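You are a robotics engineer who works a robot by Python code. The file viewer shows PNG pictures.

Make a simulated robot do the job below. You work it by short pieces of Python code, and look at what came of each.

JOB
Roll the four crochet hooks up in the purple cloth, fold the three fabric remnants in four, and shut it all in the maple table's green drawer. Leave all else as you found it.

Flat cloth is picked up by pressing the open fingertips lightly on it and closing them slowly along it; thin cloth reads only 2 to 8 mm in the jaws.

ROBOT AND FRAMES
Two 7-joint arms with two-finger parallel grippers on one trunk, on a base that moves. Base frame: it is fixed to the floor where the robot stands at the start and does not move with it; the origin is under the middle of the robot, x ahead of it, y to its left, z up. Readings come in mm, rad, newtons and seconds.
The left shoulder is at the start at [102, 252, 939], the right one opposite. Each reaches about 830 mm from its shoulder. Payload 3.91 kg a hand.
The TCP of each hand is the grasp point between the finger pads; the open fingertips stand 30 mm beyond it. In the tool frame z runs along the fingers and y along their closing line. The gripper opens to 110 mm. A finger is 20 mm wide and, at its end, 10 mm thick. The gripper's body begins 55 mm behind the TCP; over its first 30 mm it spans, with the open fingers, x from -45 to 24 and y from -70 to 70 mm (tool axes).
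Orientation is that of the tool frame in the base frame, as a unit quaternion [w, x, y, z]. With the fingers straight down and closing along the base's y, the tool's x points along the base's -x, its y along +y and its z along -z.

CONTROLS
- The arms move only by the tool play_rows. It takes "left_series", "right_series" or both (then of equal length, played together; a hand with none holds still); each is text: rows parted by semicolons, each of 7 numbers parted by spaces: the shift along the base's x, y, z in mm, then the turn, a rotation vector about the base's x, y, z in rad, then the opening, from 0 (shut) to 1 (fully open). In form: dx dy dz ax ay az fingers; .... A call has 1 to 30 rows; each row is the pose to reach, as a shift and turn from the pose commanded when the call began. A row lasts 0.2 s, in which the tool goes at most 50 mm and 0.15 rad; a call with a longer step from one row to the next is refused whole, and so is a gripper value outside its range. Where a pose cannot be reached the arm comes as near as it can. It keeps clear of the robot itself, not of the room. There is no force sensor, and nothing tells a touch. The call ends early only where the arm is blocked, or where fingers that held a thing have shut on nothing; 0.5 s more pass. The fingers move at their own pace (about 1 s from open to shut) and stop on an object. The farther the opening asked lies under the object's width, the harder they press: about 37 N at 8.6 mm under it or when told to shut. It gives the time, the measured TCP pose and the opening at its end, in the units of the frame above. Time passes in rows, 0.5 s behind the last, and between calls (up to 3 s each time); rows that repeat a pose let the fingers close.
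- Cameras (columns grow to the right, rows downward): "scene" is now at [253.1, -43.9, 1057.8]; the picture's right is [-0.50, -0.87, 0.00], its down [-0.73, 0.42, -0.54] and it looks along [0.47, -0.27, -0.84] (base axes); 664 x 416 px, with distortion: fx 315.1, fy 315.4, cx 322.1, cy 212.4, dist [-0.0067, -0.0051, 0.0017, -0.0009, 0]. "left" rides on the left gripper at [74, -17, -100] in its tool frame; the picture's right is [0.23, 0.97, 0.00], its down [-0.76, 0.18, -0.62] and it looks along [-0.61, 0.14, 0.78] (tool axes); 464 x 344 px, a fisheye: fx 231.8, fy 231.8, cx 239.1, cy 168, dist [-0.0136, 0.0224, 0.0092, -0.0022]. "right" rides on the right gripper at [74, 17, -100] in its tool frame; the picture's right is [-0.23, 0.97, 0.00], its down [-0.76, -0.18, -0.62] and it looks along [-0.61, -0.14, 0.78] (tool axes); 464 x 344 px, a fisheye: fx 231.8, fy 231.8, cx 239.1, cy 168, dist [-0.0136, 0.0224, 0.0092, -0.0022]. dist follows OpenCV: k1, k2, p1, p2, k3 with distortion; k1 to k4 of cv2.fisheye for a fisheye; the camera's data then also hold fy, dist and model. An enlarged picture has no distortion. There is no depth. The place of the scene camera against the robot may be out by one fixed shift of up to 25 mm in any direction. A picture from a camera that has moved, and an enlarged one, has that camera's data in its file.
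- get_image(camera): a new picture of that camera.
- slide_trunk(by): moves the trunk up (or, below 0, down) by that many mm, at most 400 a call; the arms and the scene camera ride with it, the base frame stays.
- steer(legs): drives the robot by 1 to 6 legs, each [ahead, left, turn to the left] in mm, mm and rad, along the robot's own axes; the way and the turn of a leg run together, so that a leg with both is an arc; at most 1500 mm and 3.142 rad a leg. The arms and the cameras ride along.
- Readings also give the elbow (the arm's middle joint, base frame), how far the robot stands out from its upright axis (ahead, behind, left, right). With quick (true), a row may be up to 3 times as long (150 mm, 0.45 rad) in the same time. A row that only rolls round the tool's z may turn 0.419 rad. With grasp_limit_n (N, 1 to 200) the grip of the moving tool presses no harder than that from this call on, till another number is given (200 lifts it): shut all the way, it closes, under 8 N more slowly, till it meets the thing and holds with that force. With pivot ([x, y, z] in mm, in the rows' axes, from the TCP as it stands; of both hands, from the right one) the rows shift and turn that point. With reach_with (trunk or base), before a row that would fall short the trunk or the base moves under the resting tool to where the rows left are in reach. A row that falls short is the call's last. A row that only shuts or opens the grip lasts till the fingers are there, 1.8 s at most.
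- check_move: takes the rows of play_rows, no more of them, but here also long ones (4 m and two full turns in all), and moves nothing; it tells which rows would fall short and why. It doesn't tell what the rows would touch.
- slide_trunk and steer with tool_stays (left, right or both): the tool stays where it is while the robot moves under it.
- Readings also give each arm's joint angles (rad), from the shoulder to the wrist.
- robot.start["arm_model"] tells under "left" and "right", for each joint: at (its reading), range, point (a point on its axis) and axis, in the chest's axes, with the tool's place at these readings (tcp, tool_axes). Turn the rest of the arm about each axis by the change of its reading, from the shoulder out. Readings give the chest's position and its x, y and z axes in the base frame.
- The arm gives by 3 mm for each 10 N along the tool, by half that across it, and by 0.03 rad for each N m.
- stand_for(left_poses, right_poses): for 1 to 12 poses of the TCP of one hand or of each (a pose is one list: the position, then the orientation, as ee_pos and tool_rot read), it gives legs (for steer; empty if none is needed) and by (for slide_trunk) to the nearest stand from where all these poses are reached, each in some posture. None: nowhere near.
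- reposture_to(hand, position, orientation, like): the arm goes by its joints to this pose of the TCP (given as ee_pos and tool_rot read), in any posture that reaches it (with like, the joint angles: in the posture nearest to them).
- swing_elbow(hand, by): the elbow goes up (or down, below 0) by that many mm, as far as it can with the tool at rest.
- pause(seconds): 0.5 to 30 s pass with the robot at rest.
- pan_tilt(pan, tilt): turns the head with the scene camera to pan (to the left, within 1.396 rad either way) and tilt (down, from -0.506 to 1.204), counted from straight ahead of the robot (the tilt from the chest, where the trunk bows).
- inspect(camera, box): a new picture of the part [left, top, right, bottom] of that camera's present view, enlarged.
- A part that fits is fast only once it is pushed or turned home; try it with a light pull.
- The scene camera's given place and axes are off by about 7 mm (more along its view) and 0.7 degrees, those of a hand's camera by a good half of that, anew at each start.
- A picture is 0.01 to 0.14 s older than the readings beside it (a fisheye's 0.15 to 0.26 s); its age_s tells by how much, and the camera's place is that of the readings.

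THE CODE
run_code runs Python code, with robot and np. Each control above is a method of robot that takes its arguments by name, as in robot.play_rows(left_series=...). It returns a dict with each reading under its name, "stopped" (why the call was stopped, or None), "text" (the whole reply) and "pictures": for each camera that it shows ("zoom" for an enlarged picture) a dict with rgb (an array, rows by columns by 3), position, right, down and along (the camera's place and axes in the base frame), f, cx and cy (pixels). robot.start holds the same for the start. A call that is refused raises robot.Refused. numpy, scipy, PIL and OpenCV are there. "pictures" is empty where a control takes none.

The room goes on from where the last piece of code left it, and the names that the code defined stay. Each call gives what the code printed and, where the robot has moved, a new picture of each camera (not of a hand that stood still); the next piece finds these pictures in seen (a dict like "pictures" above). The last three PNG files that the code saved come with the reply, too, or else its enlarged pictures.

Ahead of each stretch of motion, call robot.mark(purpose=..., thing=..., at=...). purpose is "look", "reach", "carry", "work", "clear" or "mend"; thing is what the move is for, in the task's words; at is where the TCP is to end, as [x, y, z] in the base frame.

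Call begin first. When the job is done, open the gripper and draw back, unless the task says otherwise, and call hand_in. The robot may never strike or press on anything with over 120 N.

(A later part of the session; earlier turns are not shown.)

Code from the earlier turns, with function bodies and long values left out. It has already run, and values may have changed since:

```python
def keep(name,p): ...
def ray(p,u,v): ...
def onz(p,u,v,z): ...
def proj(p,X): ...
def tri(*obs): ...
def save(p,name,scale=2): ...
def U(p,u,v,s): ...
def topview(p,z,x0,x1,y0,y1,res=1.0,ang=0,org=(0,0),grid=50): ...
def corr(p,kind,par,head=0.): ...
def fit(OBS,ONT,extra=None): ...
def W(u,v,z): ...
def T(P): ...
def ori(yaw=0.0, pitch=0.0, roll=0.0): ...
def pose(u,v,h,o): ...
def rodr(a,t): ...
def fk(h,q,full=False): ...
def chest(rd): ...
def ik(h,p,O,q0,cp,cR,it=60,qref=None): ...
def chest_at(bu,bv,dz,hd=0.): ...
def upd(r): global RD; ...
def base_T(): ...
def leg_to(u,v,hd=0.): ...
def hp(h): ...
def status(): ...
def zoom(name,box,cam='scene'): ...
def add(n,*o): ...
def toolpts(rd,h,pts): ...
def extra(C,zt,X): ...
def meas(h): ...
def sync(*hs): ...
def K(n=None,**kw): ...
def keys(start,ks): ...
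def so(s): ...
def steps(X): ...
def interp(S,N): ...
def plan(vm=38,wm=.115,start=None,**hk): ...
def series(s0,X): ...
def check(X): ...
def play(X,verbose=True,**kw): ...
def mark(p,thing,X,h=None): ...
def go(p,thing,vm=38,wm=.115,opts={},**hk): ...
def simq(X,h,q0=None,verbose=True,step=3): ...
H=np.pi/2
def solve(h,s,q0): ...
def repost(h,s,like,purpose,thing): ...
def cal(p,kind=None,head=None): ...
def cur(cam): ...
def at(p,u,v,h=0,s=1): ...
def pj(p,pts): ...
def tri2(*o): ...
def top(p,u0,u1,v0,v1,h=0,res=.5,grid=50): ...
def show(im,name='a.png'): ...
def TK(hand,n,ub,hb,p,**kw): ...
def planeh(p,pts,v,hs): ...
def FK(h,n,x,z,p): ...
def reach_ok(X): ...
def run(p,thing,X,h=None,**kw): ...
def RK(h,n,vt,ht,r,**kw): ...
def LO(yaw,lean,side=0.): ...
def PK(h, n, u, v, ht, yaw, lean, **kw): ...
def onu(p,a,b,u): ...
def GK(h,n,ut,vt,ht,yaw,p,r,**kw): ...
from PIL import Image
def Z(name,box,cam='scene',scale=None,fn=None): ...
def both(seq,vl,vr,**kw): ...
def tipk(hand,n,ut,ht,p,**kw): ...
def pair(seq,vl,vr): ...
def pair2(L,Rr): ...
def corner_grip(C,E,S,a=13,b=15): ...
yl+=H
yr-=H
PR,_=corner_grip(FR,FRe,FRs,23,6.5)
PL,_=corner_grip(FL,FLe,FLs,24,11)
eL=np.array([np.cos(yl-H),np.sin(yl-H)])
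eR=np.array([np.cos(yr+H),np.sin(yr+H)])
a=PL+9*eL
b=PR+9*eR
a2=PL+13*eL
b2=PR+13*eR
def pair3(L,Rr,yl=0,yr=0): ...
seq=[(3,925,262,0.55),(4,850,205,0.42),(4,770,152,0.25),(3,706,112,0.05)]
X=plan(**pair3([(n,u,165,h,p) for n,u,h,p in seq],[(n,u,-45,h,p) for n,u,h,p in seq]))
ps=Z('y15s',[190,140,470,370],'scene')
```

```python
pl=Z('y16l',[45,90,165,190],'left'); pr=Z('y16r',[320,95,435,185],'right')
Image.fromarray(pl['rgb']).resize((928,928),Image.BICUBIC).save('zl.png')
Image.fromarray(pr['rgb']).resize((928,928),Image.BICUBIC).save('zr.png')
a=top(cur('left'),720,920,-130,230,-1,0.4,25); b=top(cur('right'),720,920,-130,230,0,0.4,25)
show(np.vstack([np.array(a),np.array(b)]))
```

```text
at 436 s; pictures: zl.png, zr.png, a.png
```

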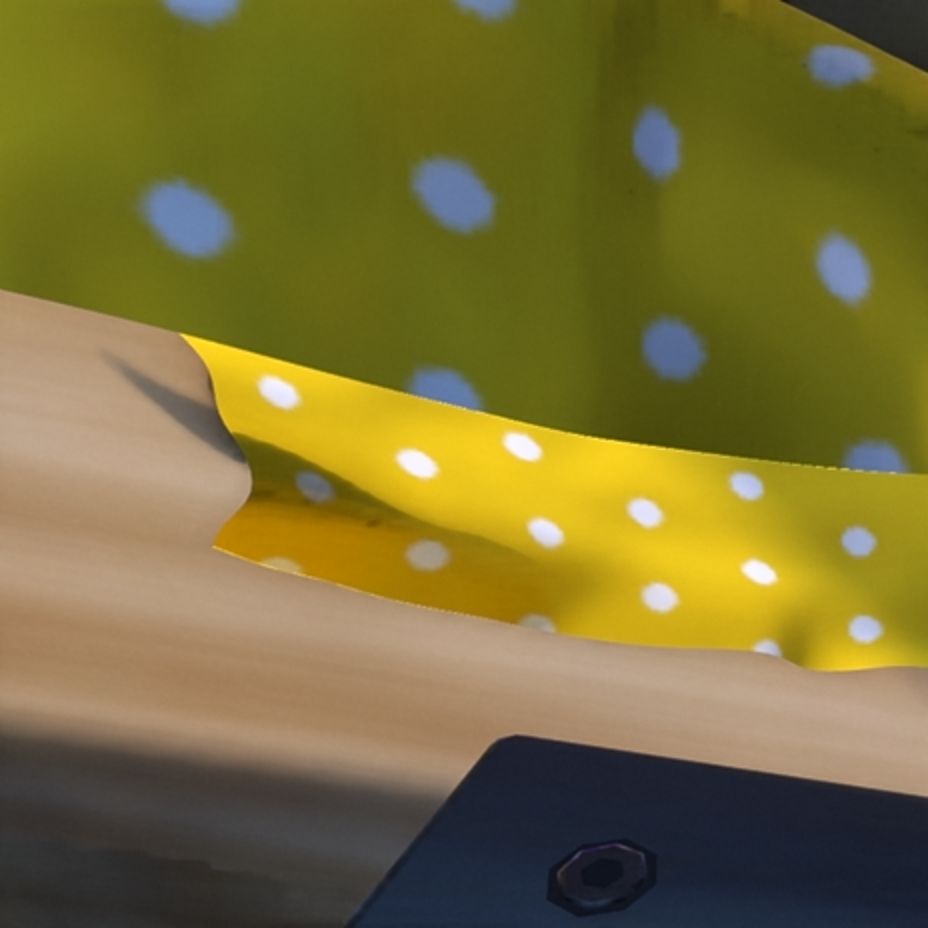

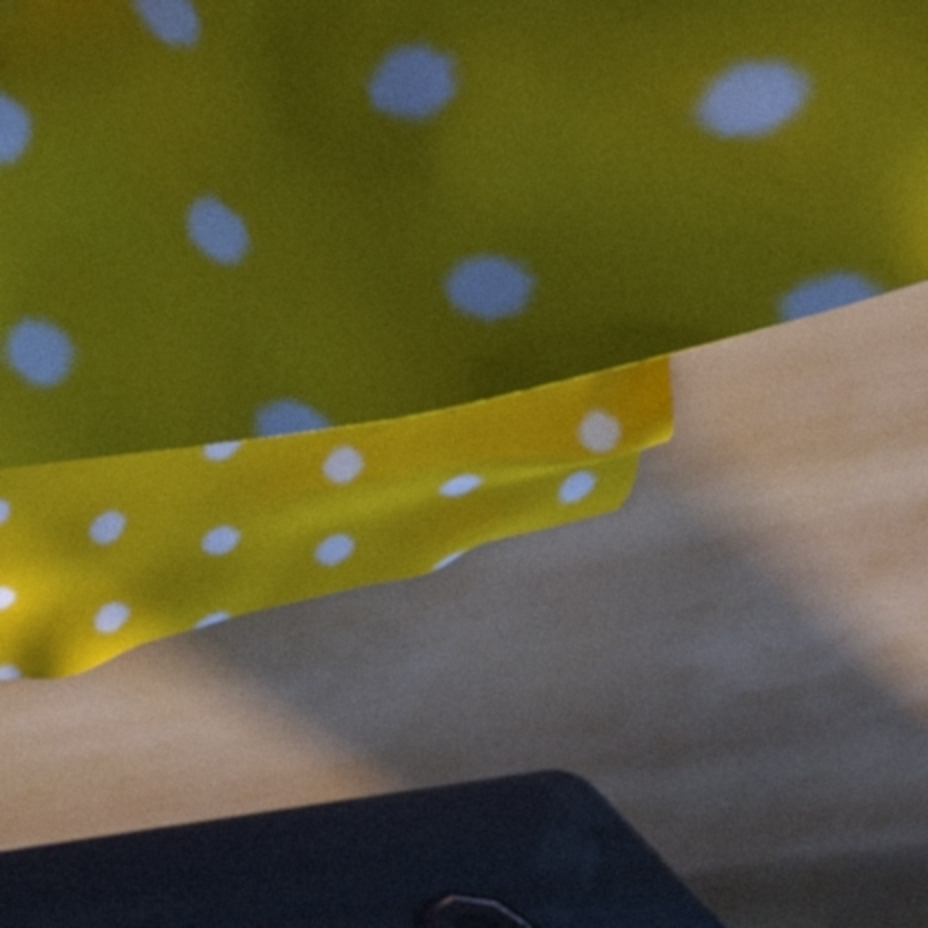

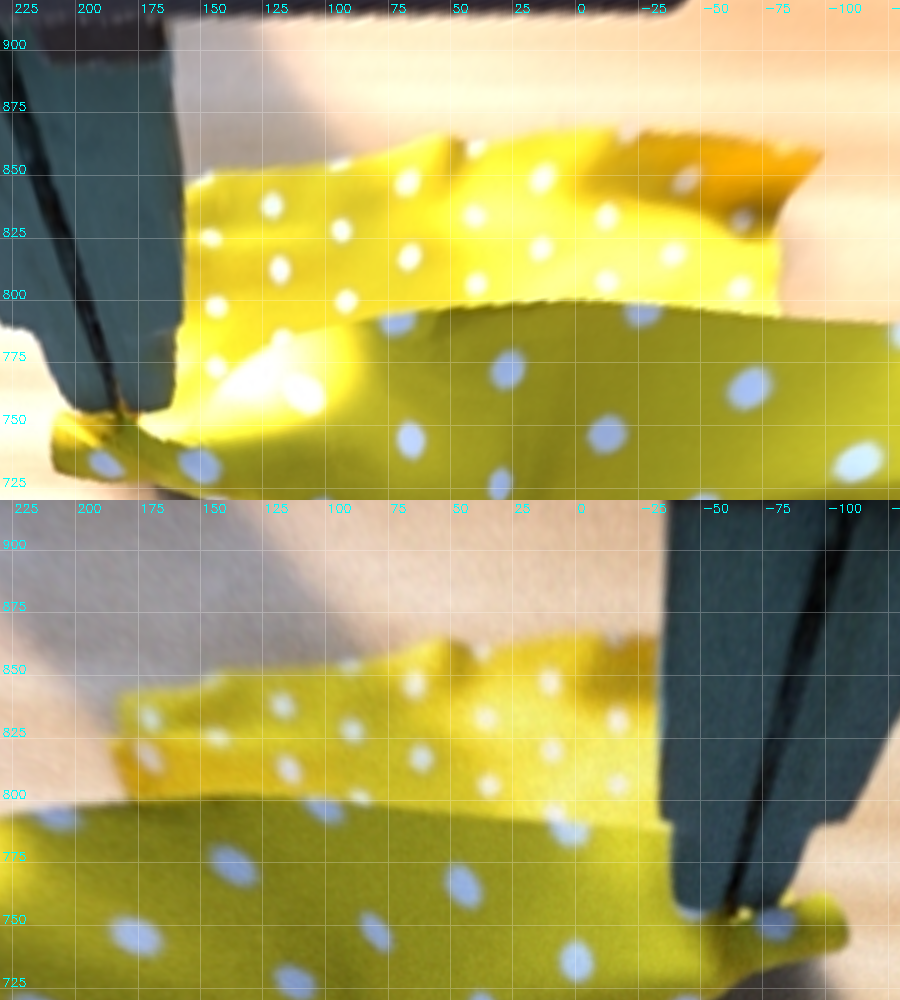

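```python
L=[(3,762,163,104,0.1),(3,810,160,72,0.12),(3,836,158,30,0.12)]
Rr=[(3,772,-45,108,0.1),(3,826,-47,76,0.12),(3,856,-48,36,0.12)]
X=plan(**pair3(L,Rr,0.05,0.05))
run('work','yellow remnant: first fold',X,'right')
status()
ps=Z('y17s',[240,170,450,320],'scene')
Image.fromarray(ps['rgb']).resize((1328,830),Image.BICUBIC).save('zs.png')
pl=Z('y17l',[150,30,350,210],'left'); pr=Z('y17r',[130,30,330,210],'right')
Image.fromarray(pl['rgb']).resize((928,928),Image.BICUBIC).save('zl.png')
Image.fromarray(pr['rgb']).resize((928,928),Image.BICUBIC).save('zr.png')
```

```text
left n 9 cmd [832.4 158.   55.5] err [ 0.5  0.  -0.3] [-0.005 -0.003  0.   ] w 1.6 q [ 1.94  0.35 -1.84  1.6   1.31 -1.23  1.37]
right n 9 cmd [852.4 -48.   64.2] err [ 0.5  0.3 -0.1] [-0.003 -0.003 -0.002] w 1.6 q [ 1.6   0.52 -1.33  1.62  1.06 -1.53  1.01]
t 438.7 stopped None base [313.844  94.808   0.   ] chest [368.7, -62.6, 1123.6] out [580.0, 300.0, 410.0, 460.0]
left [832.9 158.   55.2] yaw,pitch,roll [0.045 0.117 0.   ] w 1.6 q [1.941, 0.351, -1.843, 1.595, 1.314, -1.227, 1.367] elb [ 699.  429. 1064.]
right [852.9 -47.7  64.1] yaw,pitch,roll [ 0.047  0.117 -0.002] w 1.6 q [1.602, 0.515, -1.333, 1.621, 1.063, -1.527, 1.009] elb [ 656. -302.  983.]
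at 439 s; pictures: scene, right, left, zs.png, zl.png, zr.png
```

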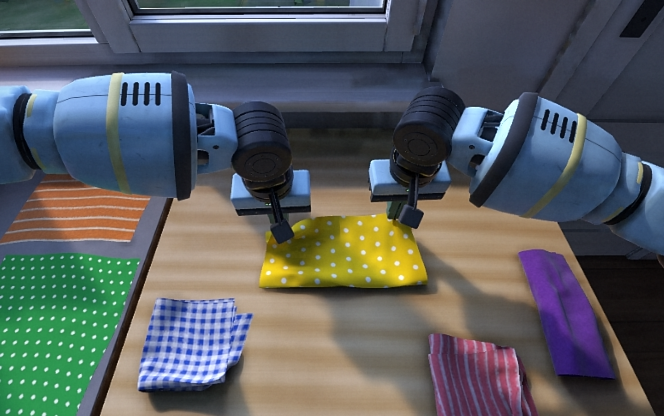

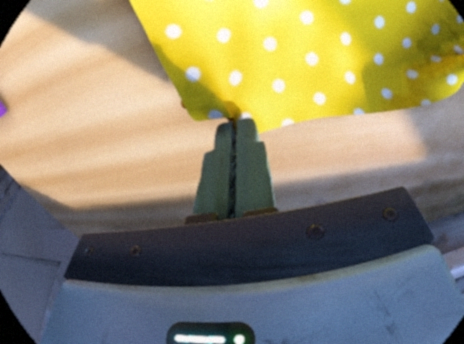

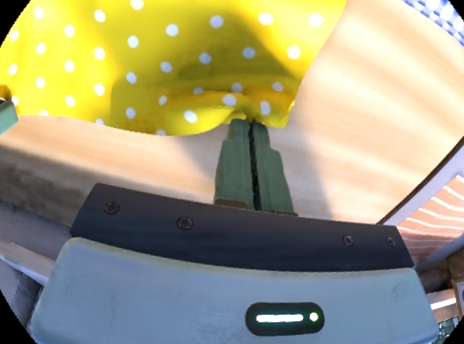

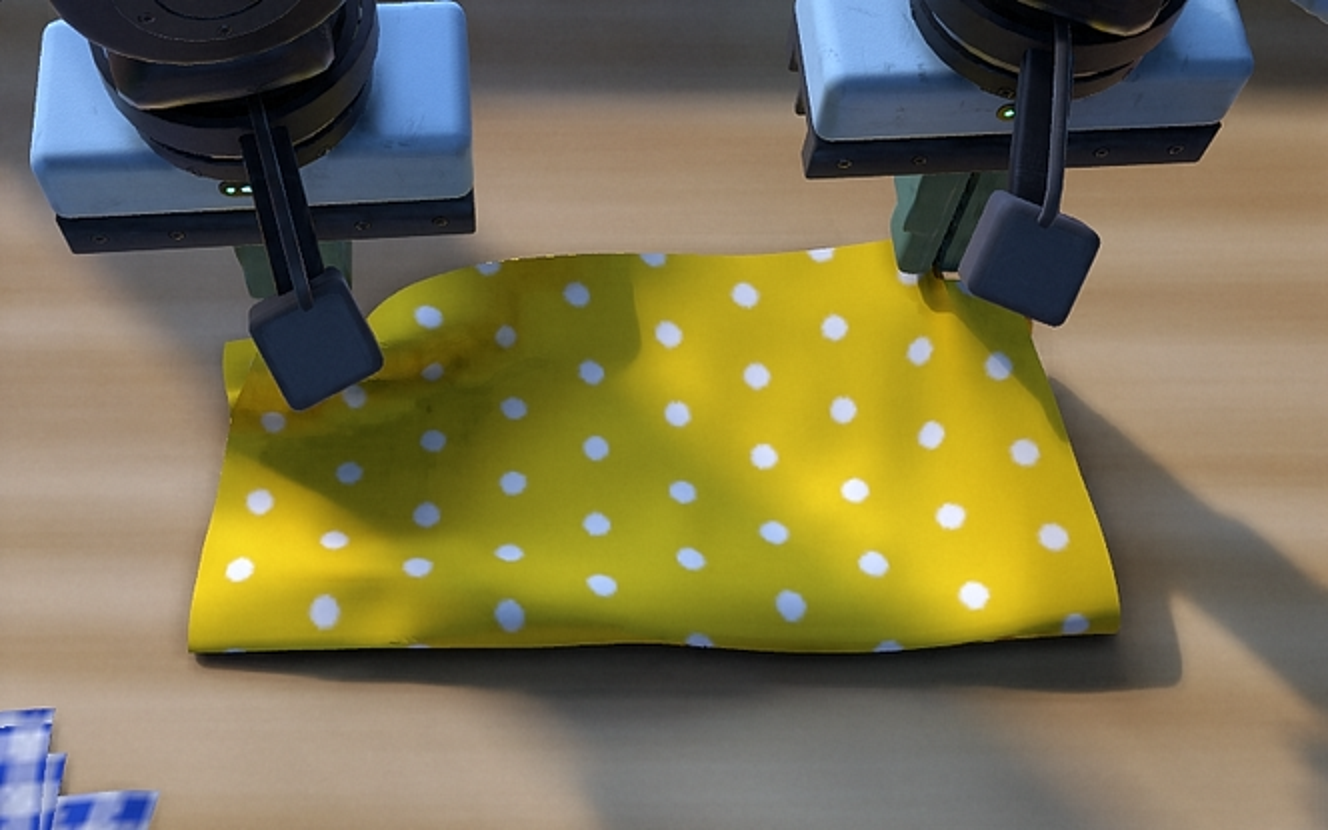

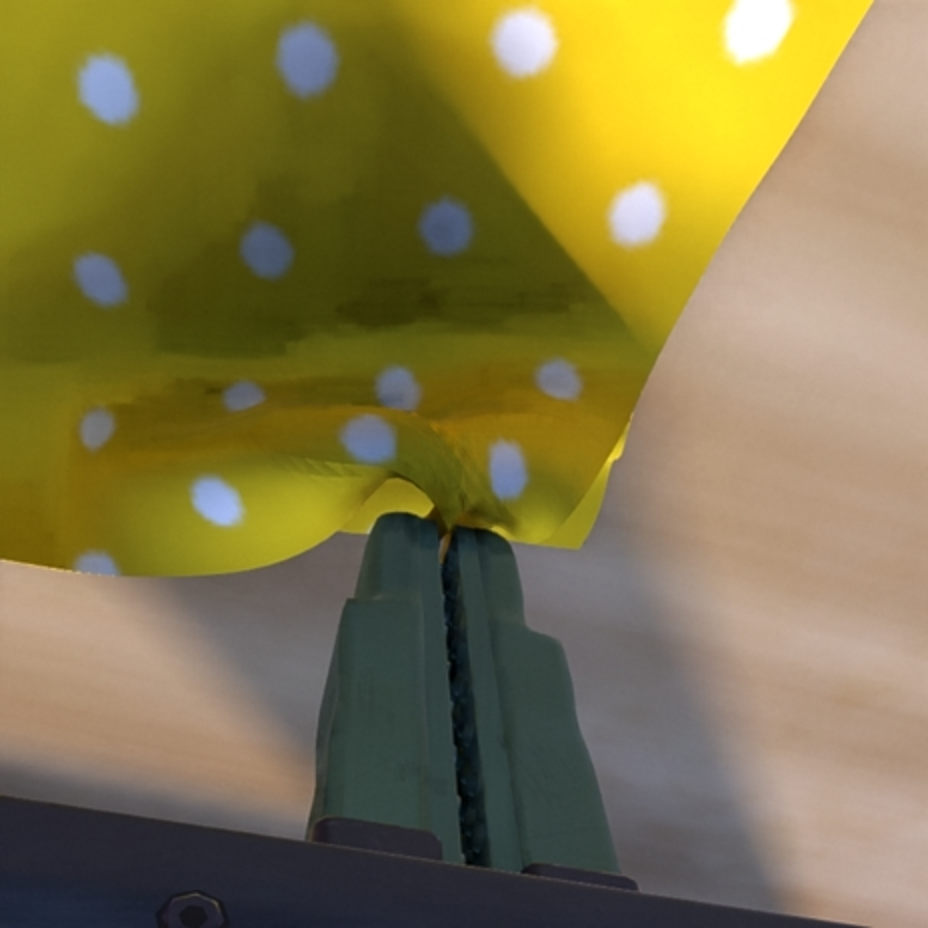

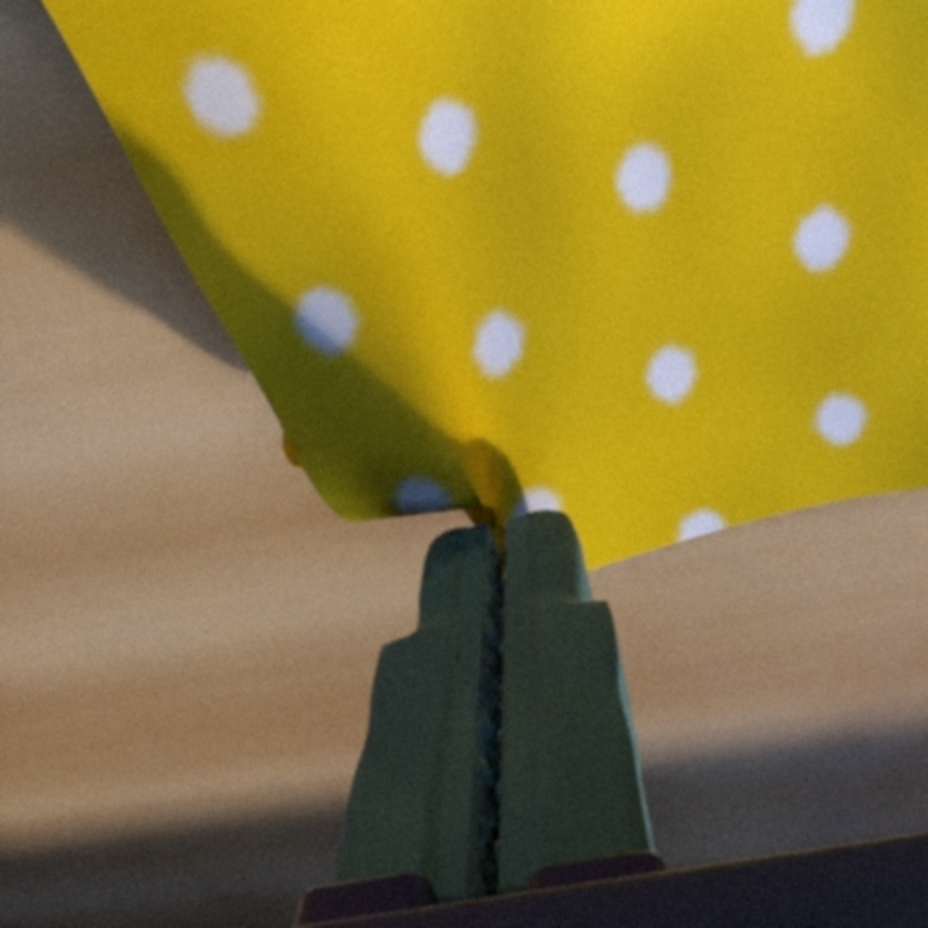

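```python
print('FL',at(pl,580/2,548/2,-2),at(ps,224/2,342/2,0),'F1L',at(ps,190/2,652/2,4),'F1R',at(ps,1119/2,632/2,4),'F1m',at(ps,650/2,645/2,4))
print('lipR',[at(pr,290/2,460/2,h) for h in (0,10,20)],'topedge',[at(ps,650/2,253/2,h) for h in (10,20,30)])
```

```text
FL [841.5 191.4  -2. ] [840.9 187.   -0. ] F1L [729.6 185.2   4. ] F1R [735.1 -92.6   4. ] F1m [731.4  48.1   4. ]
lipR [array([848.2, -87.8,  -0. ]), array([843.2, -84.2,  10. ]), array([838.1, -80.7,  20. ])] topedge [array([870. ,  42.8,  10. ]), array([863. ,  43.6,  20. ]), array([856. ,  44.4,  30. ])]
at 439 s; pictures: none, as the robot has not moved
```

```python
L=[(3,835,156,7,0.1),(3,835,165,6,0.1,dict(g=26)),(3,832,170,62,0.1)]
Rr=[(3,853,-47,8,0.1),(3,853,-56,7,0.1,dict(g=26)),(3,845,-62,62,0.1)]
X=plan(**pair3(L,Rr,0.05,0.05))
run('work','yellow remnant: first fold',X,'right')
status()
ps=Z('y18s',[240,170,450,320],'scene')
Image.fromarray(ps['rgb']).resize((1328,830),Image.BICUBIC).save('zs.png')
pl=Z('y18l',[130,0,330,190],'left'); pr=Z('y18r',[150,0,350,190],'right')
Image.fromarray(pl['rgb']).resize((928,928),Image.BICUBIC).save('zl.png')
Image.fromarray(pr['rgb']).resize((928,928),Image.BICUBIC).save('zr.png')
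```

```text
left n 9 cmd [829.  170.   87.6] err [0.5 0.1 0. ] [-0.004 -0.003 -0.   ] w 25.6 q [ 1.99  0.4  -1.82  1.66  1.38 -1.28  1.35]
right n 9 cmd [842.  -62.   90.3] err [ 0.  -0.8 -0.6] [-0.002 -0.002  0.   ] w 25.8 q [ 1.63  0.57 -1.32  1.7   1.12 -1.58  1.02]
t 441.1 stopped None base [313.713  94.86    0.   ] chest [368.6, -62.6, 1123.9] out [570.0, 300.0, 430.0, 480.0]
left [829.5 170.1  87.6] yaw,pitch,roll [ 0.046  0.097 -0.   ] w 25.6 q [1.993, 0.401, -1.815, 1.656, 1.377, -1.276, 1.349] elb [ 697.  445. 1082.]
right [842.  -62.8  89.7] yaw,pitch,roll [0.048 0.098 0.   ] w 25.8 q [1.632, 0.574, -1.316, 1.703, 1.121, -1.576, 1.025] elb [ 652. -319.  996.]
at 441 s; pictures: scene, right, left, zs.png, zl.png, zr.png
```

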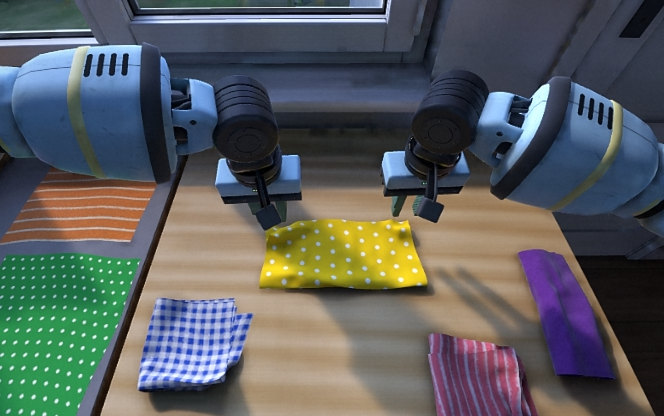

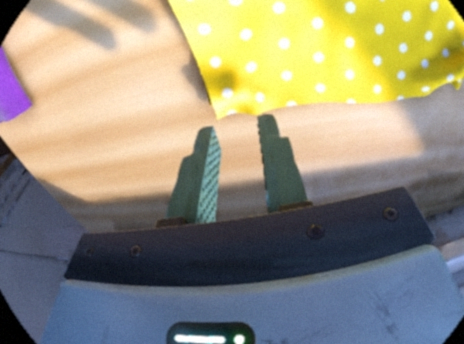

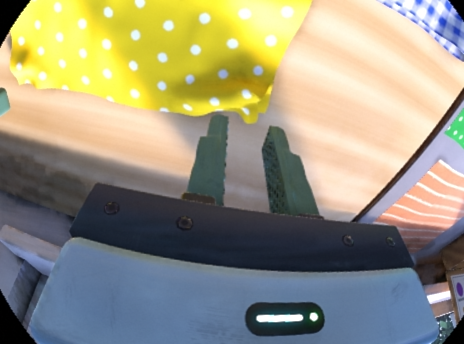

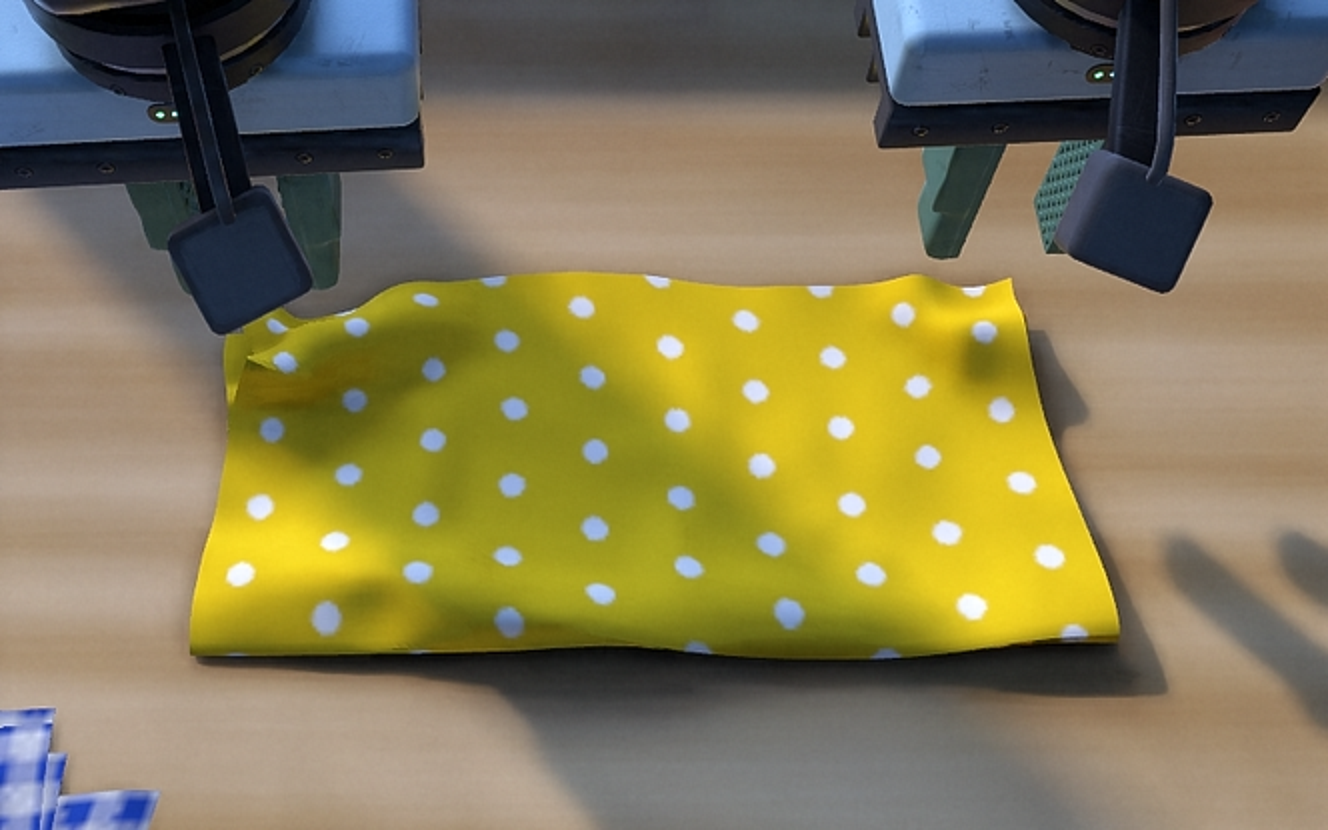

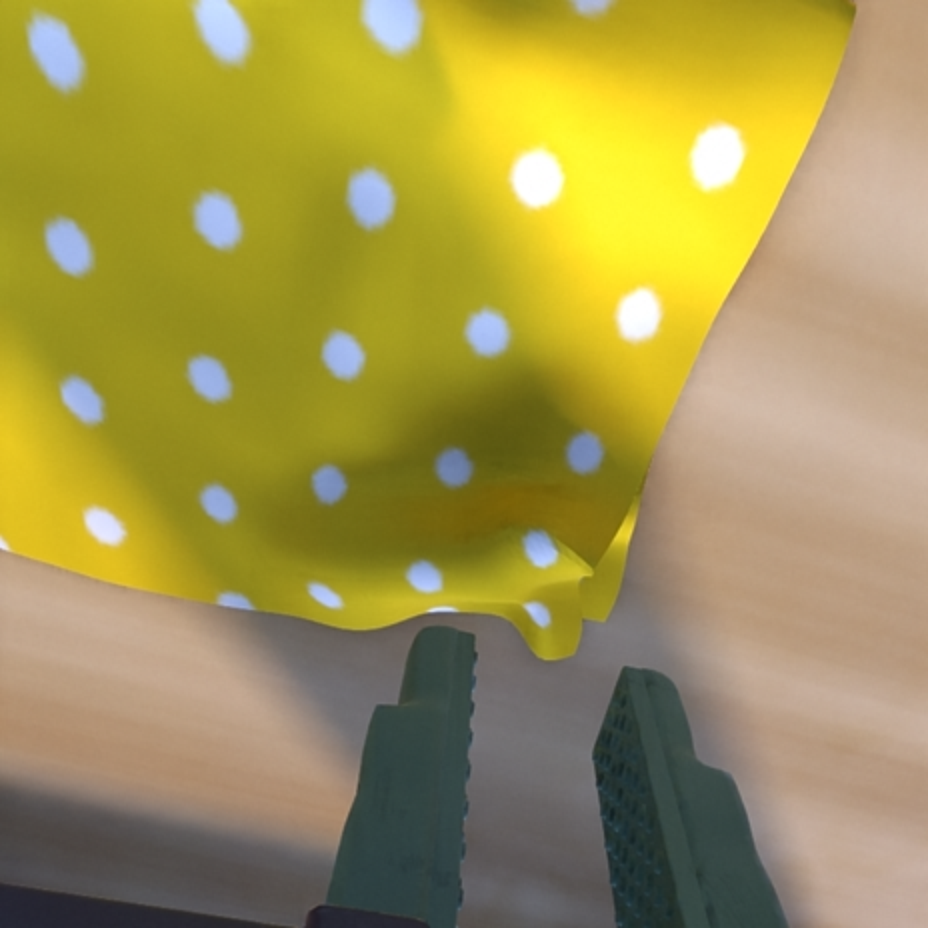

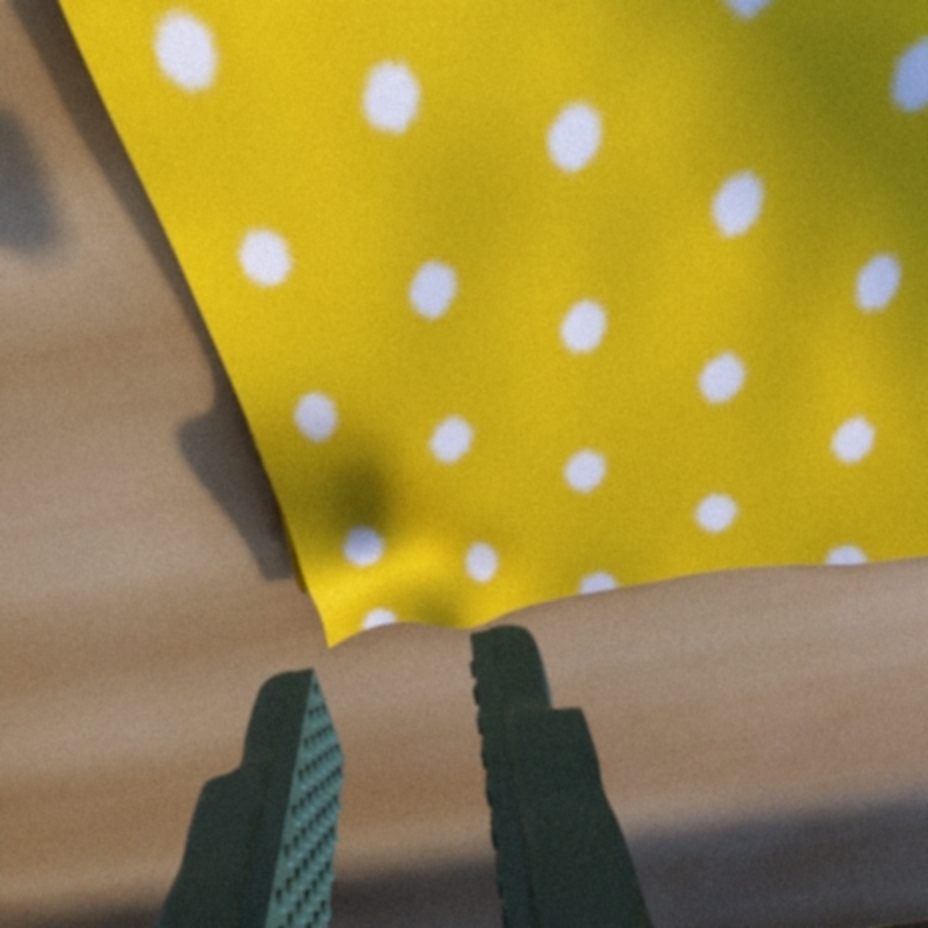

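```python
X=plan(right=[K(5,u=797,v=44,h=48,yaw=0.02,pitch=0,g=96),K(2,h=27.5),K(1),K(15,u=770,v=40,yaw=H+0.02),K(1),K(3,h=80,u=790,v=25,g=70)],
       left=[K(6,u=840,v=262,h=110,yaw=-0.5,pitch=0),K(21,u=870,v=235,h=100,yaw=-H,g=30)])
run('work','yellow remnant: turn the strip for the second fold',X,'right')
status()
ps=Z('y19s',[260,170,450,370],'scene')
Image.fromarray(ps['rgb']).resize((1328,830),Image.BICUBIC).save('zs.png')
```

```text
right n 48 cmd [790.  25.  80.] err [ 0.3 -0.1 -0.1] [-0.003  0.001  0.002] w 80.8 q [ 1.76  0.4  -1.55  1.7   1.28 -1.51 -0.27]
left n 48 cmd [870. 235. 100.] err [ 0.   0.1 -0.4] [ 0.005  0.002 -0.001] w 28.4 q [ 2.02  0.49 -1.81  1.49  1.55 -1.31 -0.56]
t 451.6 stopped None base [313.753  94.768   0.   ] chest [368.6, -62.5, 1124.3] out [610.0, 300.0, 460.0, 410.0]
left [870.  235.1  99.6] yaw,pitch,roll [-1.566  0.002 -0.001] w 28.4 q [2.021, 0.487, -1.806, 1.491, 1.546, -1.307, -0.555] elb [ 688.  472. 1092.]
right [790.3  24.9  79.9] yaw,pitch,roll [1.587 0.001 0.002] w 80.8 q [1.763, 0.398, -1.55, 1.705, 1.278, -1.51, -0.274] elb [ 685. -264. 1019.]
at 452 s; pictures: scene, right, left, zs.png
```

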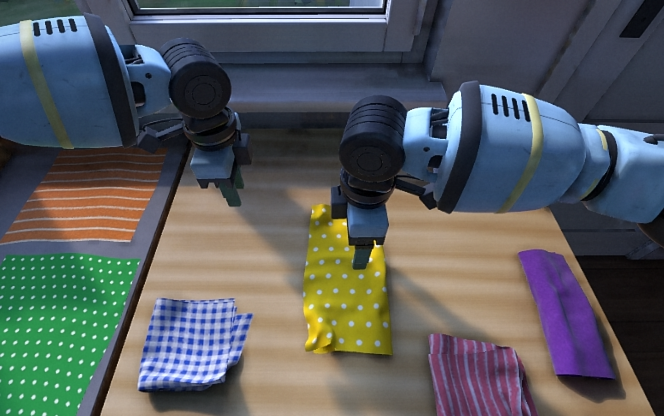

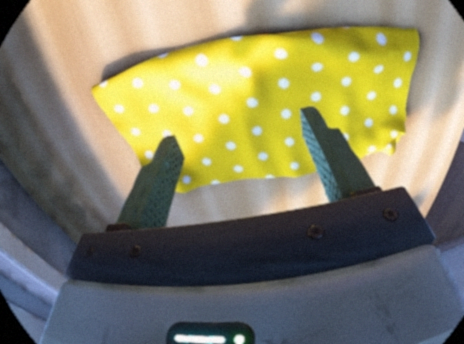

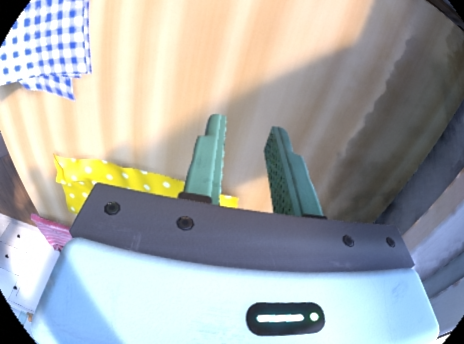

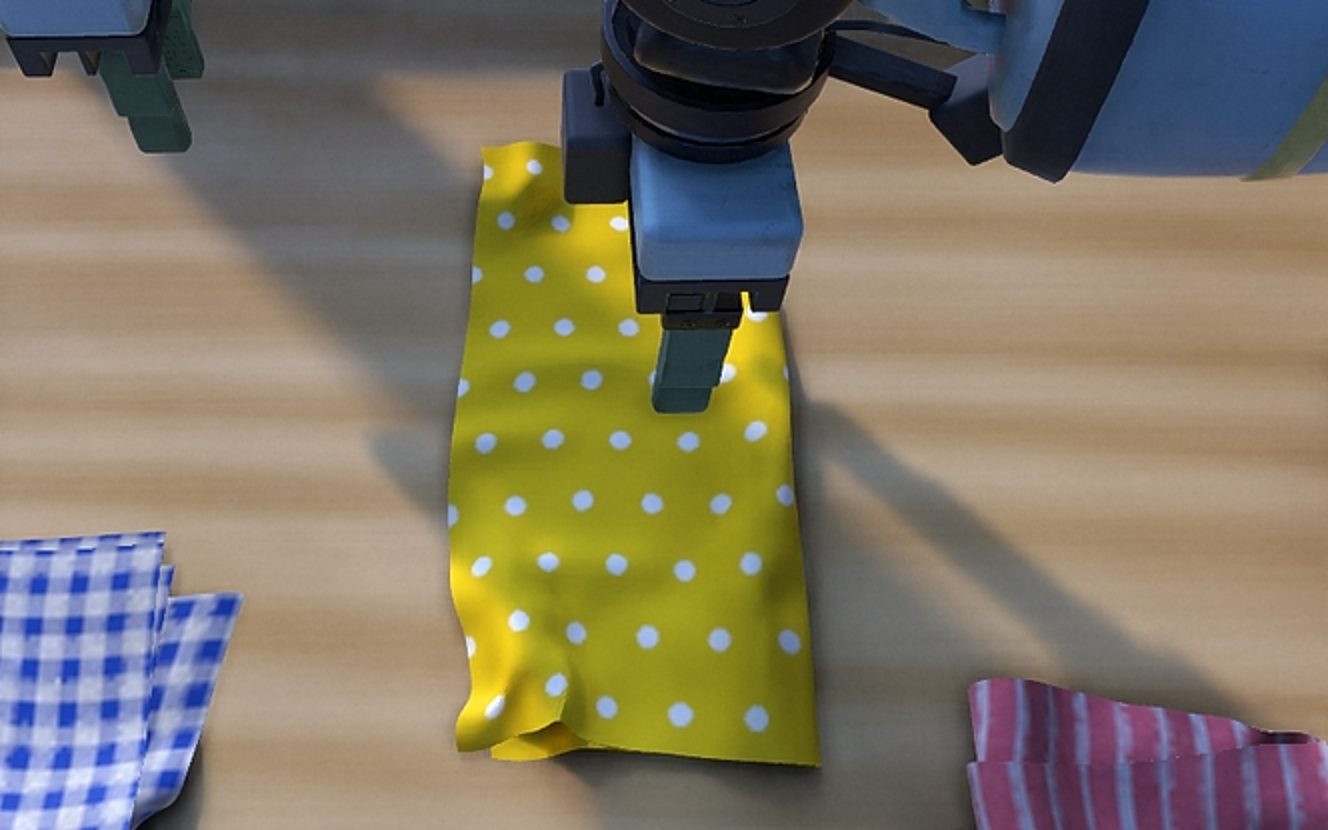

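```python
r0=cur('right')
print('NR',at(ps,820/2,766/2,3),'NLtop',at(ps,456/2,750/2,4),'NLbot',at(ps,492/2,758/2,0),'FL',at(ps,483/2,148/2,8),'FR',at(r0,92,91,3),'NR(r)',at(r0,419,30,3))
X=plan(right=[K(7,u=889,v=-18,h=62,yaw=H,g=30)],left=[K(7,u=889,v=104,h=60,yaw=-H,g=30)])
run('reach','yellow remnant: far end corners',X,'right')
status()
pl=Z('y20l',[150,30,330,210],'left'); pr=Z('y20r',[150,30,330,210],'right')
Image.fromarray(pl['rgb']).resize((928,928),Image.BICUBIC).save('zl.png')
Image.fromarray(pr['rgb']).resize((928,928),Image.BICUBIC).save('zr.png')
```

```text
NR [626.9 -21.2   3. ] NLtop [632.3 107.3   4. ] NLbot [630.5  94.6  -0. ] FL [895.9 102.1   8. ] FR [908.4 -23.5   3. ] NR(r) [627.2 -20.6   3. ]
right n 7 cmd [889. -18.  62.] err [ 0.5 -0.1 -0.1] [ 0.002 -0.003  0.002] w 47.8 q [ 1.76  0.35 -1.51  1.29  1.31 -1.45 -0.62]
left n 7 cmd [889. 104.  60.] err [ 0.2 -0.1 -0.4] [-0.001 -0.003 -0.001] w 28.4 q [ 1.91  0.08 -1.78  1.08  1.54 -1.3  -0.55]
t 453.8 stopped None base [313.753  94.768   0.   ] chest [368.6, -62.6, 1123.9] out [630.0, 300.0, 330.0, 410.0]
left [889.2 103.9  59.6] yaw,pitch,roll [-1.571 -0.003 -0.001] w 28.4 q [1.913, 0.084, -1.782, 1.082, 1.536, -1.302, -0.553] elb [ 709.  340. 1055.]
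right [889.5 -18.1  61.9] yaw,pitch,roll [ 1.573 -0.003  0.002] w 47.8 q [1.765, 0.351, -1.508, 1.292, 1.309, -1.45, -0.623] elb [ 689. -249. 1019.]
at 455 s; pictures: scene, right, left, zl.png, zr.png
```

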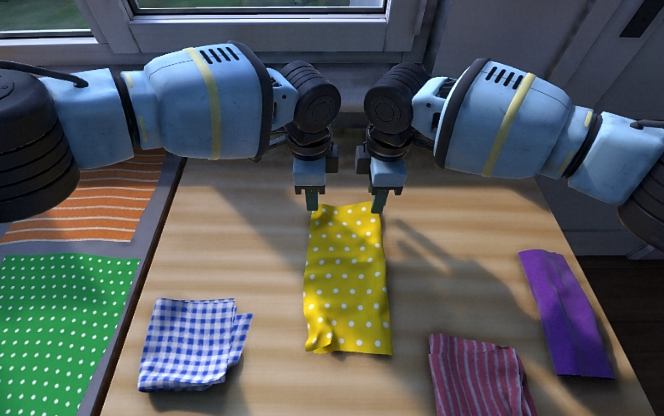

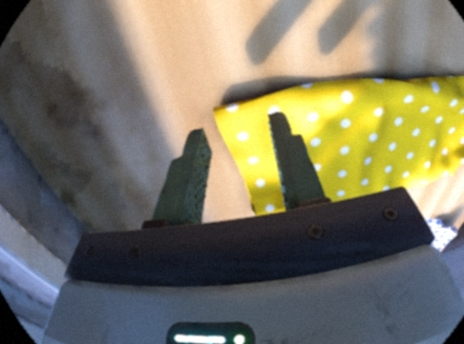

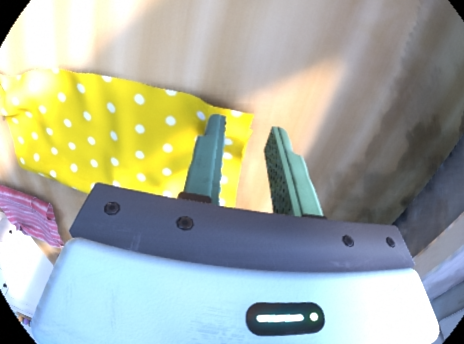

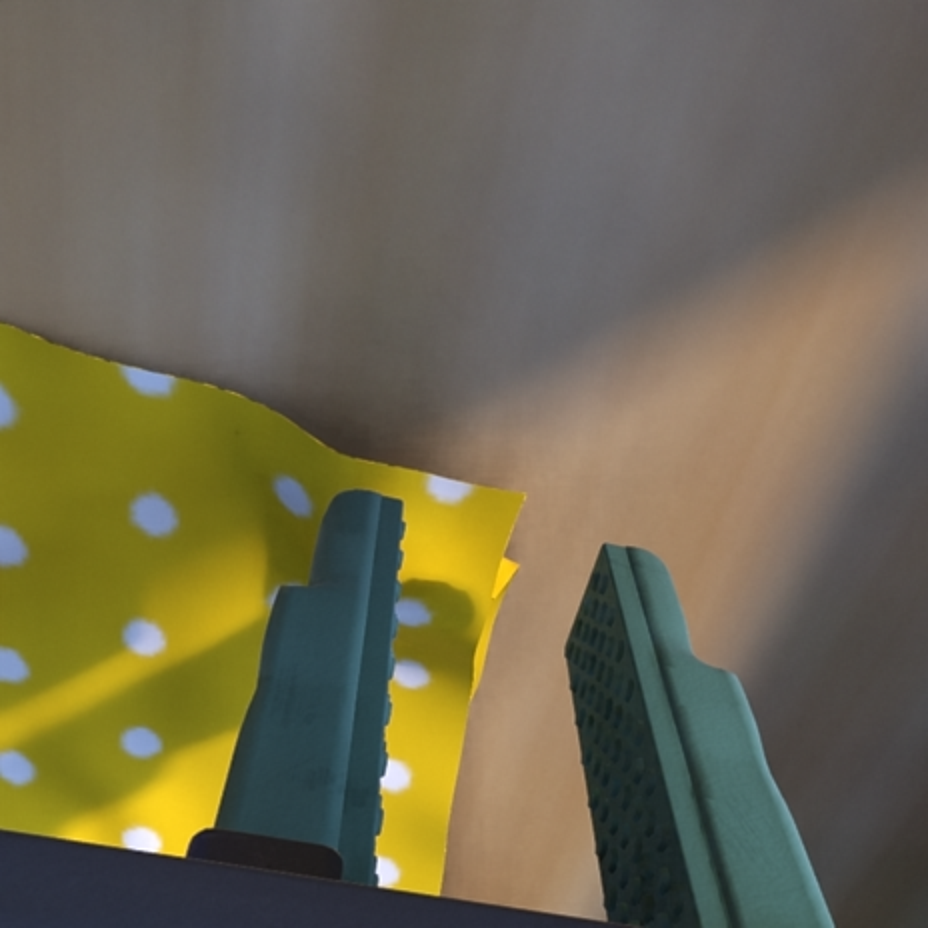

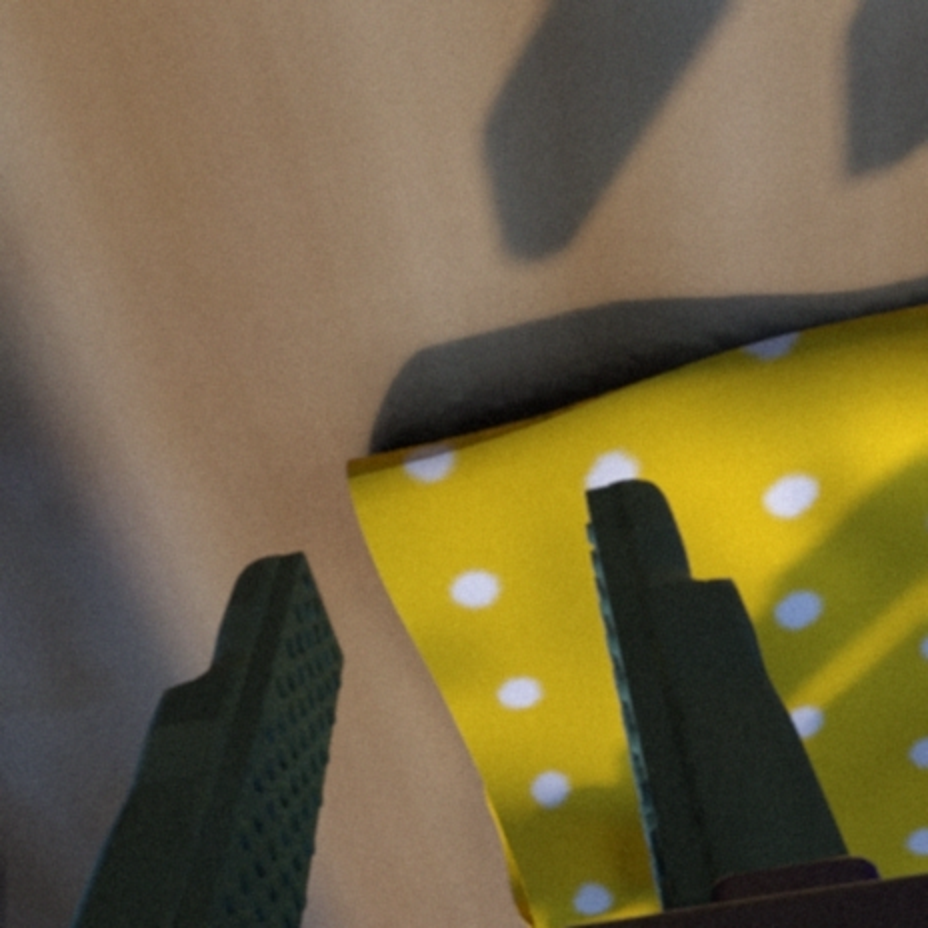

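```python
for h in (-3,3,9): print(h,'Ltop',at(pl,526/2,493/2,h),'Lbot',at(pl,519/2,565/2,h),'Ledge',at(pl,445/2,850/2,h),'R',at(pr,347/2,462/2,h),'Redge',at(pr,440/2,690/2,h),'Rside',at(pr,620/2,385/2,h))
print(tri2((pl,526/2,493/2),(ps,483/2,148/2)))
```

```text
-3 Ltop [899.7 104.7  -3. ] Lbot [902.3  90.5  -3. ] Ledge [905.   13.4  -3. ] R [906.1 -25.1  -3. ] Redge [902.6  25.   -3. ] Rside [859.4 -27.2  -3. ]
3 Ltop [898.7 107.4   3. ] Lbot [901.1  93.7   3. ] Ledge [903.8  19.4   3. ] R [904.8 -27.5   3. ] Redge [901.4  20.8   3. ] Rside [859.9 -29.5   3. ]
9 Ltop [897.7 110.1   9. ] Lbot [900.   96.9   9. ] Ledge [902.6  25.5   9. ] R [903.6 -29.9   9. ] Redge [900.3  16.5   9. ] Rside [860.4 -31.8   9. ]
(array([900.7, 103.9,  -0.9]), array([2.1, 2.1]))
at 455 s; pictures: none, as the robot has not moved
```

```python
X=plan(right=[K(3,u=883.5,v=-17,h=40,g=28),K(2,h=25.2),K(1),K(5,g=7),K(1,g=0),K(1),K(3,u=868,h=66)],
       left=[K(3,u=879,v=91.5,h=42,g=28),K(2,h=22.2),K(1),K(5,g=7),K(1,g=0),K(1),K(3,u=864,h=63)])
run('work','yellow remnant: second fold',X,'right',grasp_limit_n=14)
status()
pl=Z('y21l',[120,30,330,210],'left'); pr=Z('y21r',[150,30,360,210],'right')
Image.fromarray(pl['rgb']).resize((928,928),Image.BICUBIC).save('zl.png')
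Image.fromarray(pr['rgb']).resize((928,928),Image.BICUBIC).save('zr.png')
ps=Z('y21s',[260,170,450,370],'scene')
Image.fromarray(ps['rgb']).resize((1328,830),Image.BICUBIC).save('zs.png')
```

```text
right n 16 cmd [868. -17.  66.] err [ 0.   0.2 -0.7] [-0.001 -0.    -0.   ] w 1.8 q [ 1.76  0.39 -1.52  1.41  1.3  -1.46 -0.55]
left n 16 cmd [864.   91.5  63. ] err [-0.4 -0.4 -0.1] [-0.003  0.002 -0.004] w 2.2 q [ 1.93  0.1  -1.79  1.21  1.52 -1.3  -0.44]
t 460.7 stopped None base [313.713  94.86    0.   ] chest [368.7, -62.6, 1123.8] out [610.0, 300.0, 330.0, 420.0]
left [863.6  91.1  62.9] yaw,pitch,roll [-1.574  0.002 -0.004] w 2.2 q [1.927, 0.103, -1.794, 1.211, 1.515, -1.295, -0.443] elb [ 710.  346. 1059.]
right [868.  -16.8  65.3] yaw,pitch,roll [ 1.57 -0.   -0.  ] w 1.8 q [1.763, 0.393, -1.517, 1.412, 1.299, -1.461, -0.545] elb [ 686. -263. 1019.]
at 461 s; pictures: scene, right, left, zl.png, zr.png, zs.png
```

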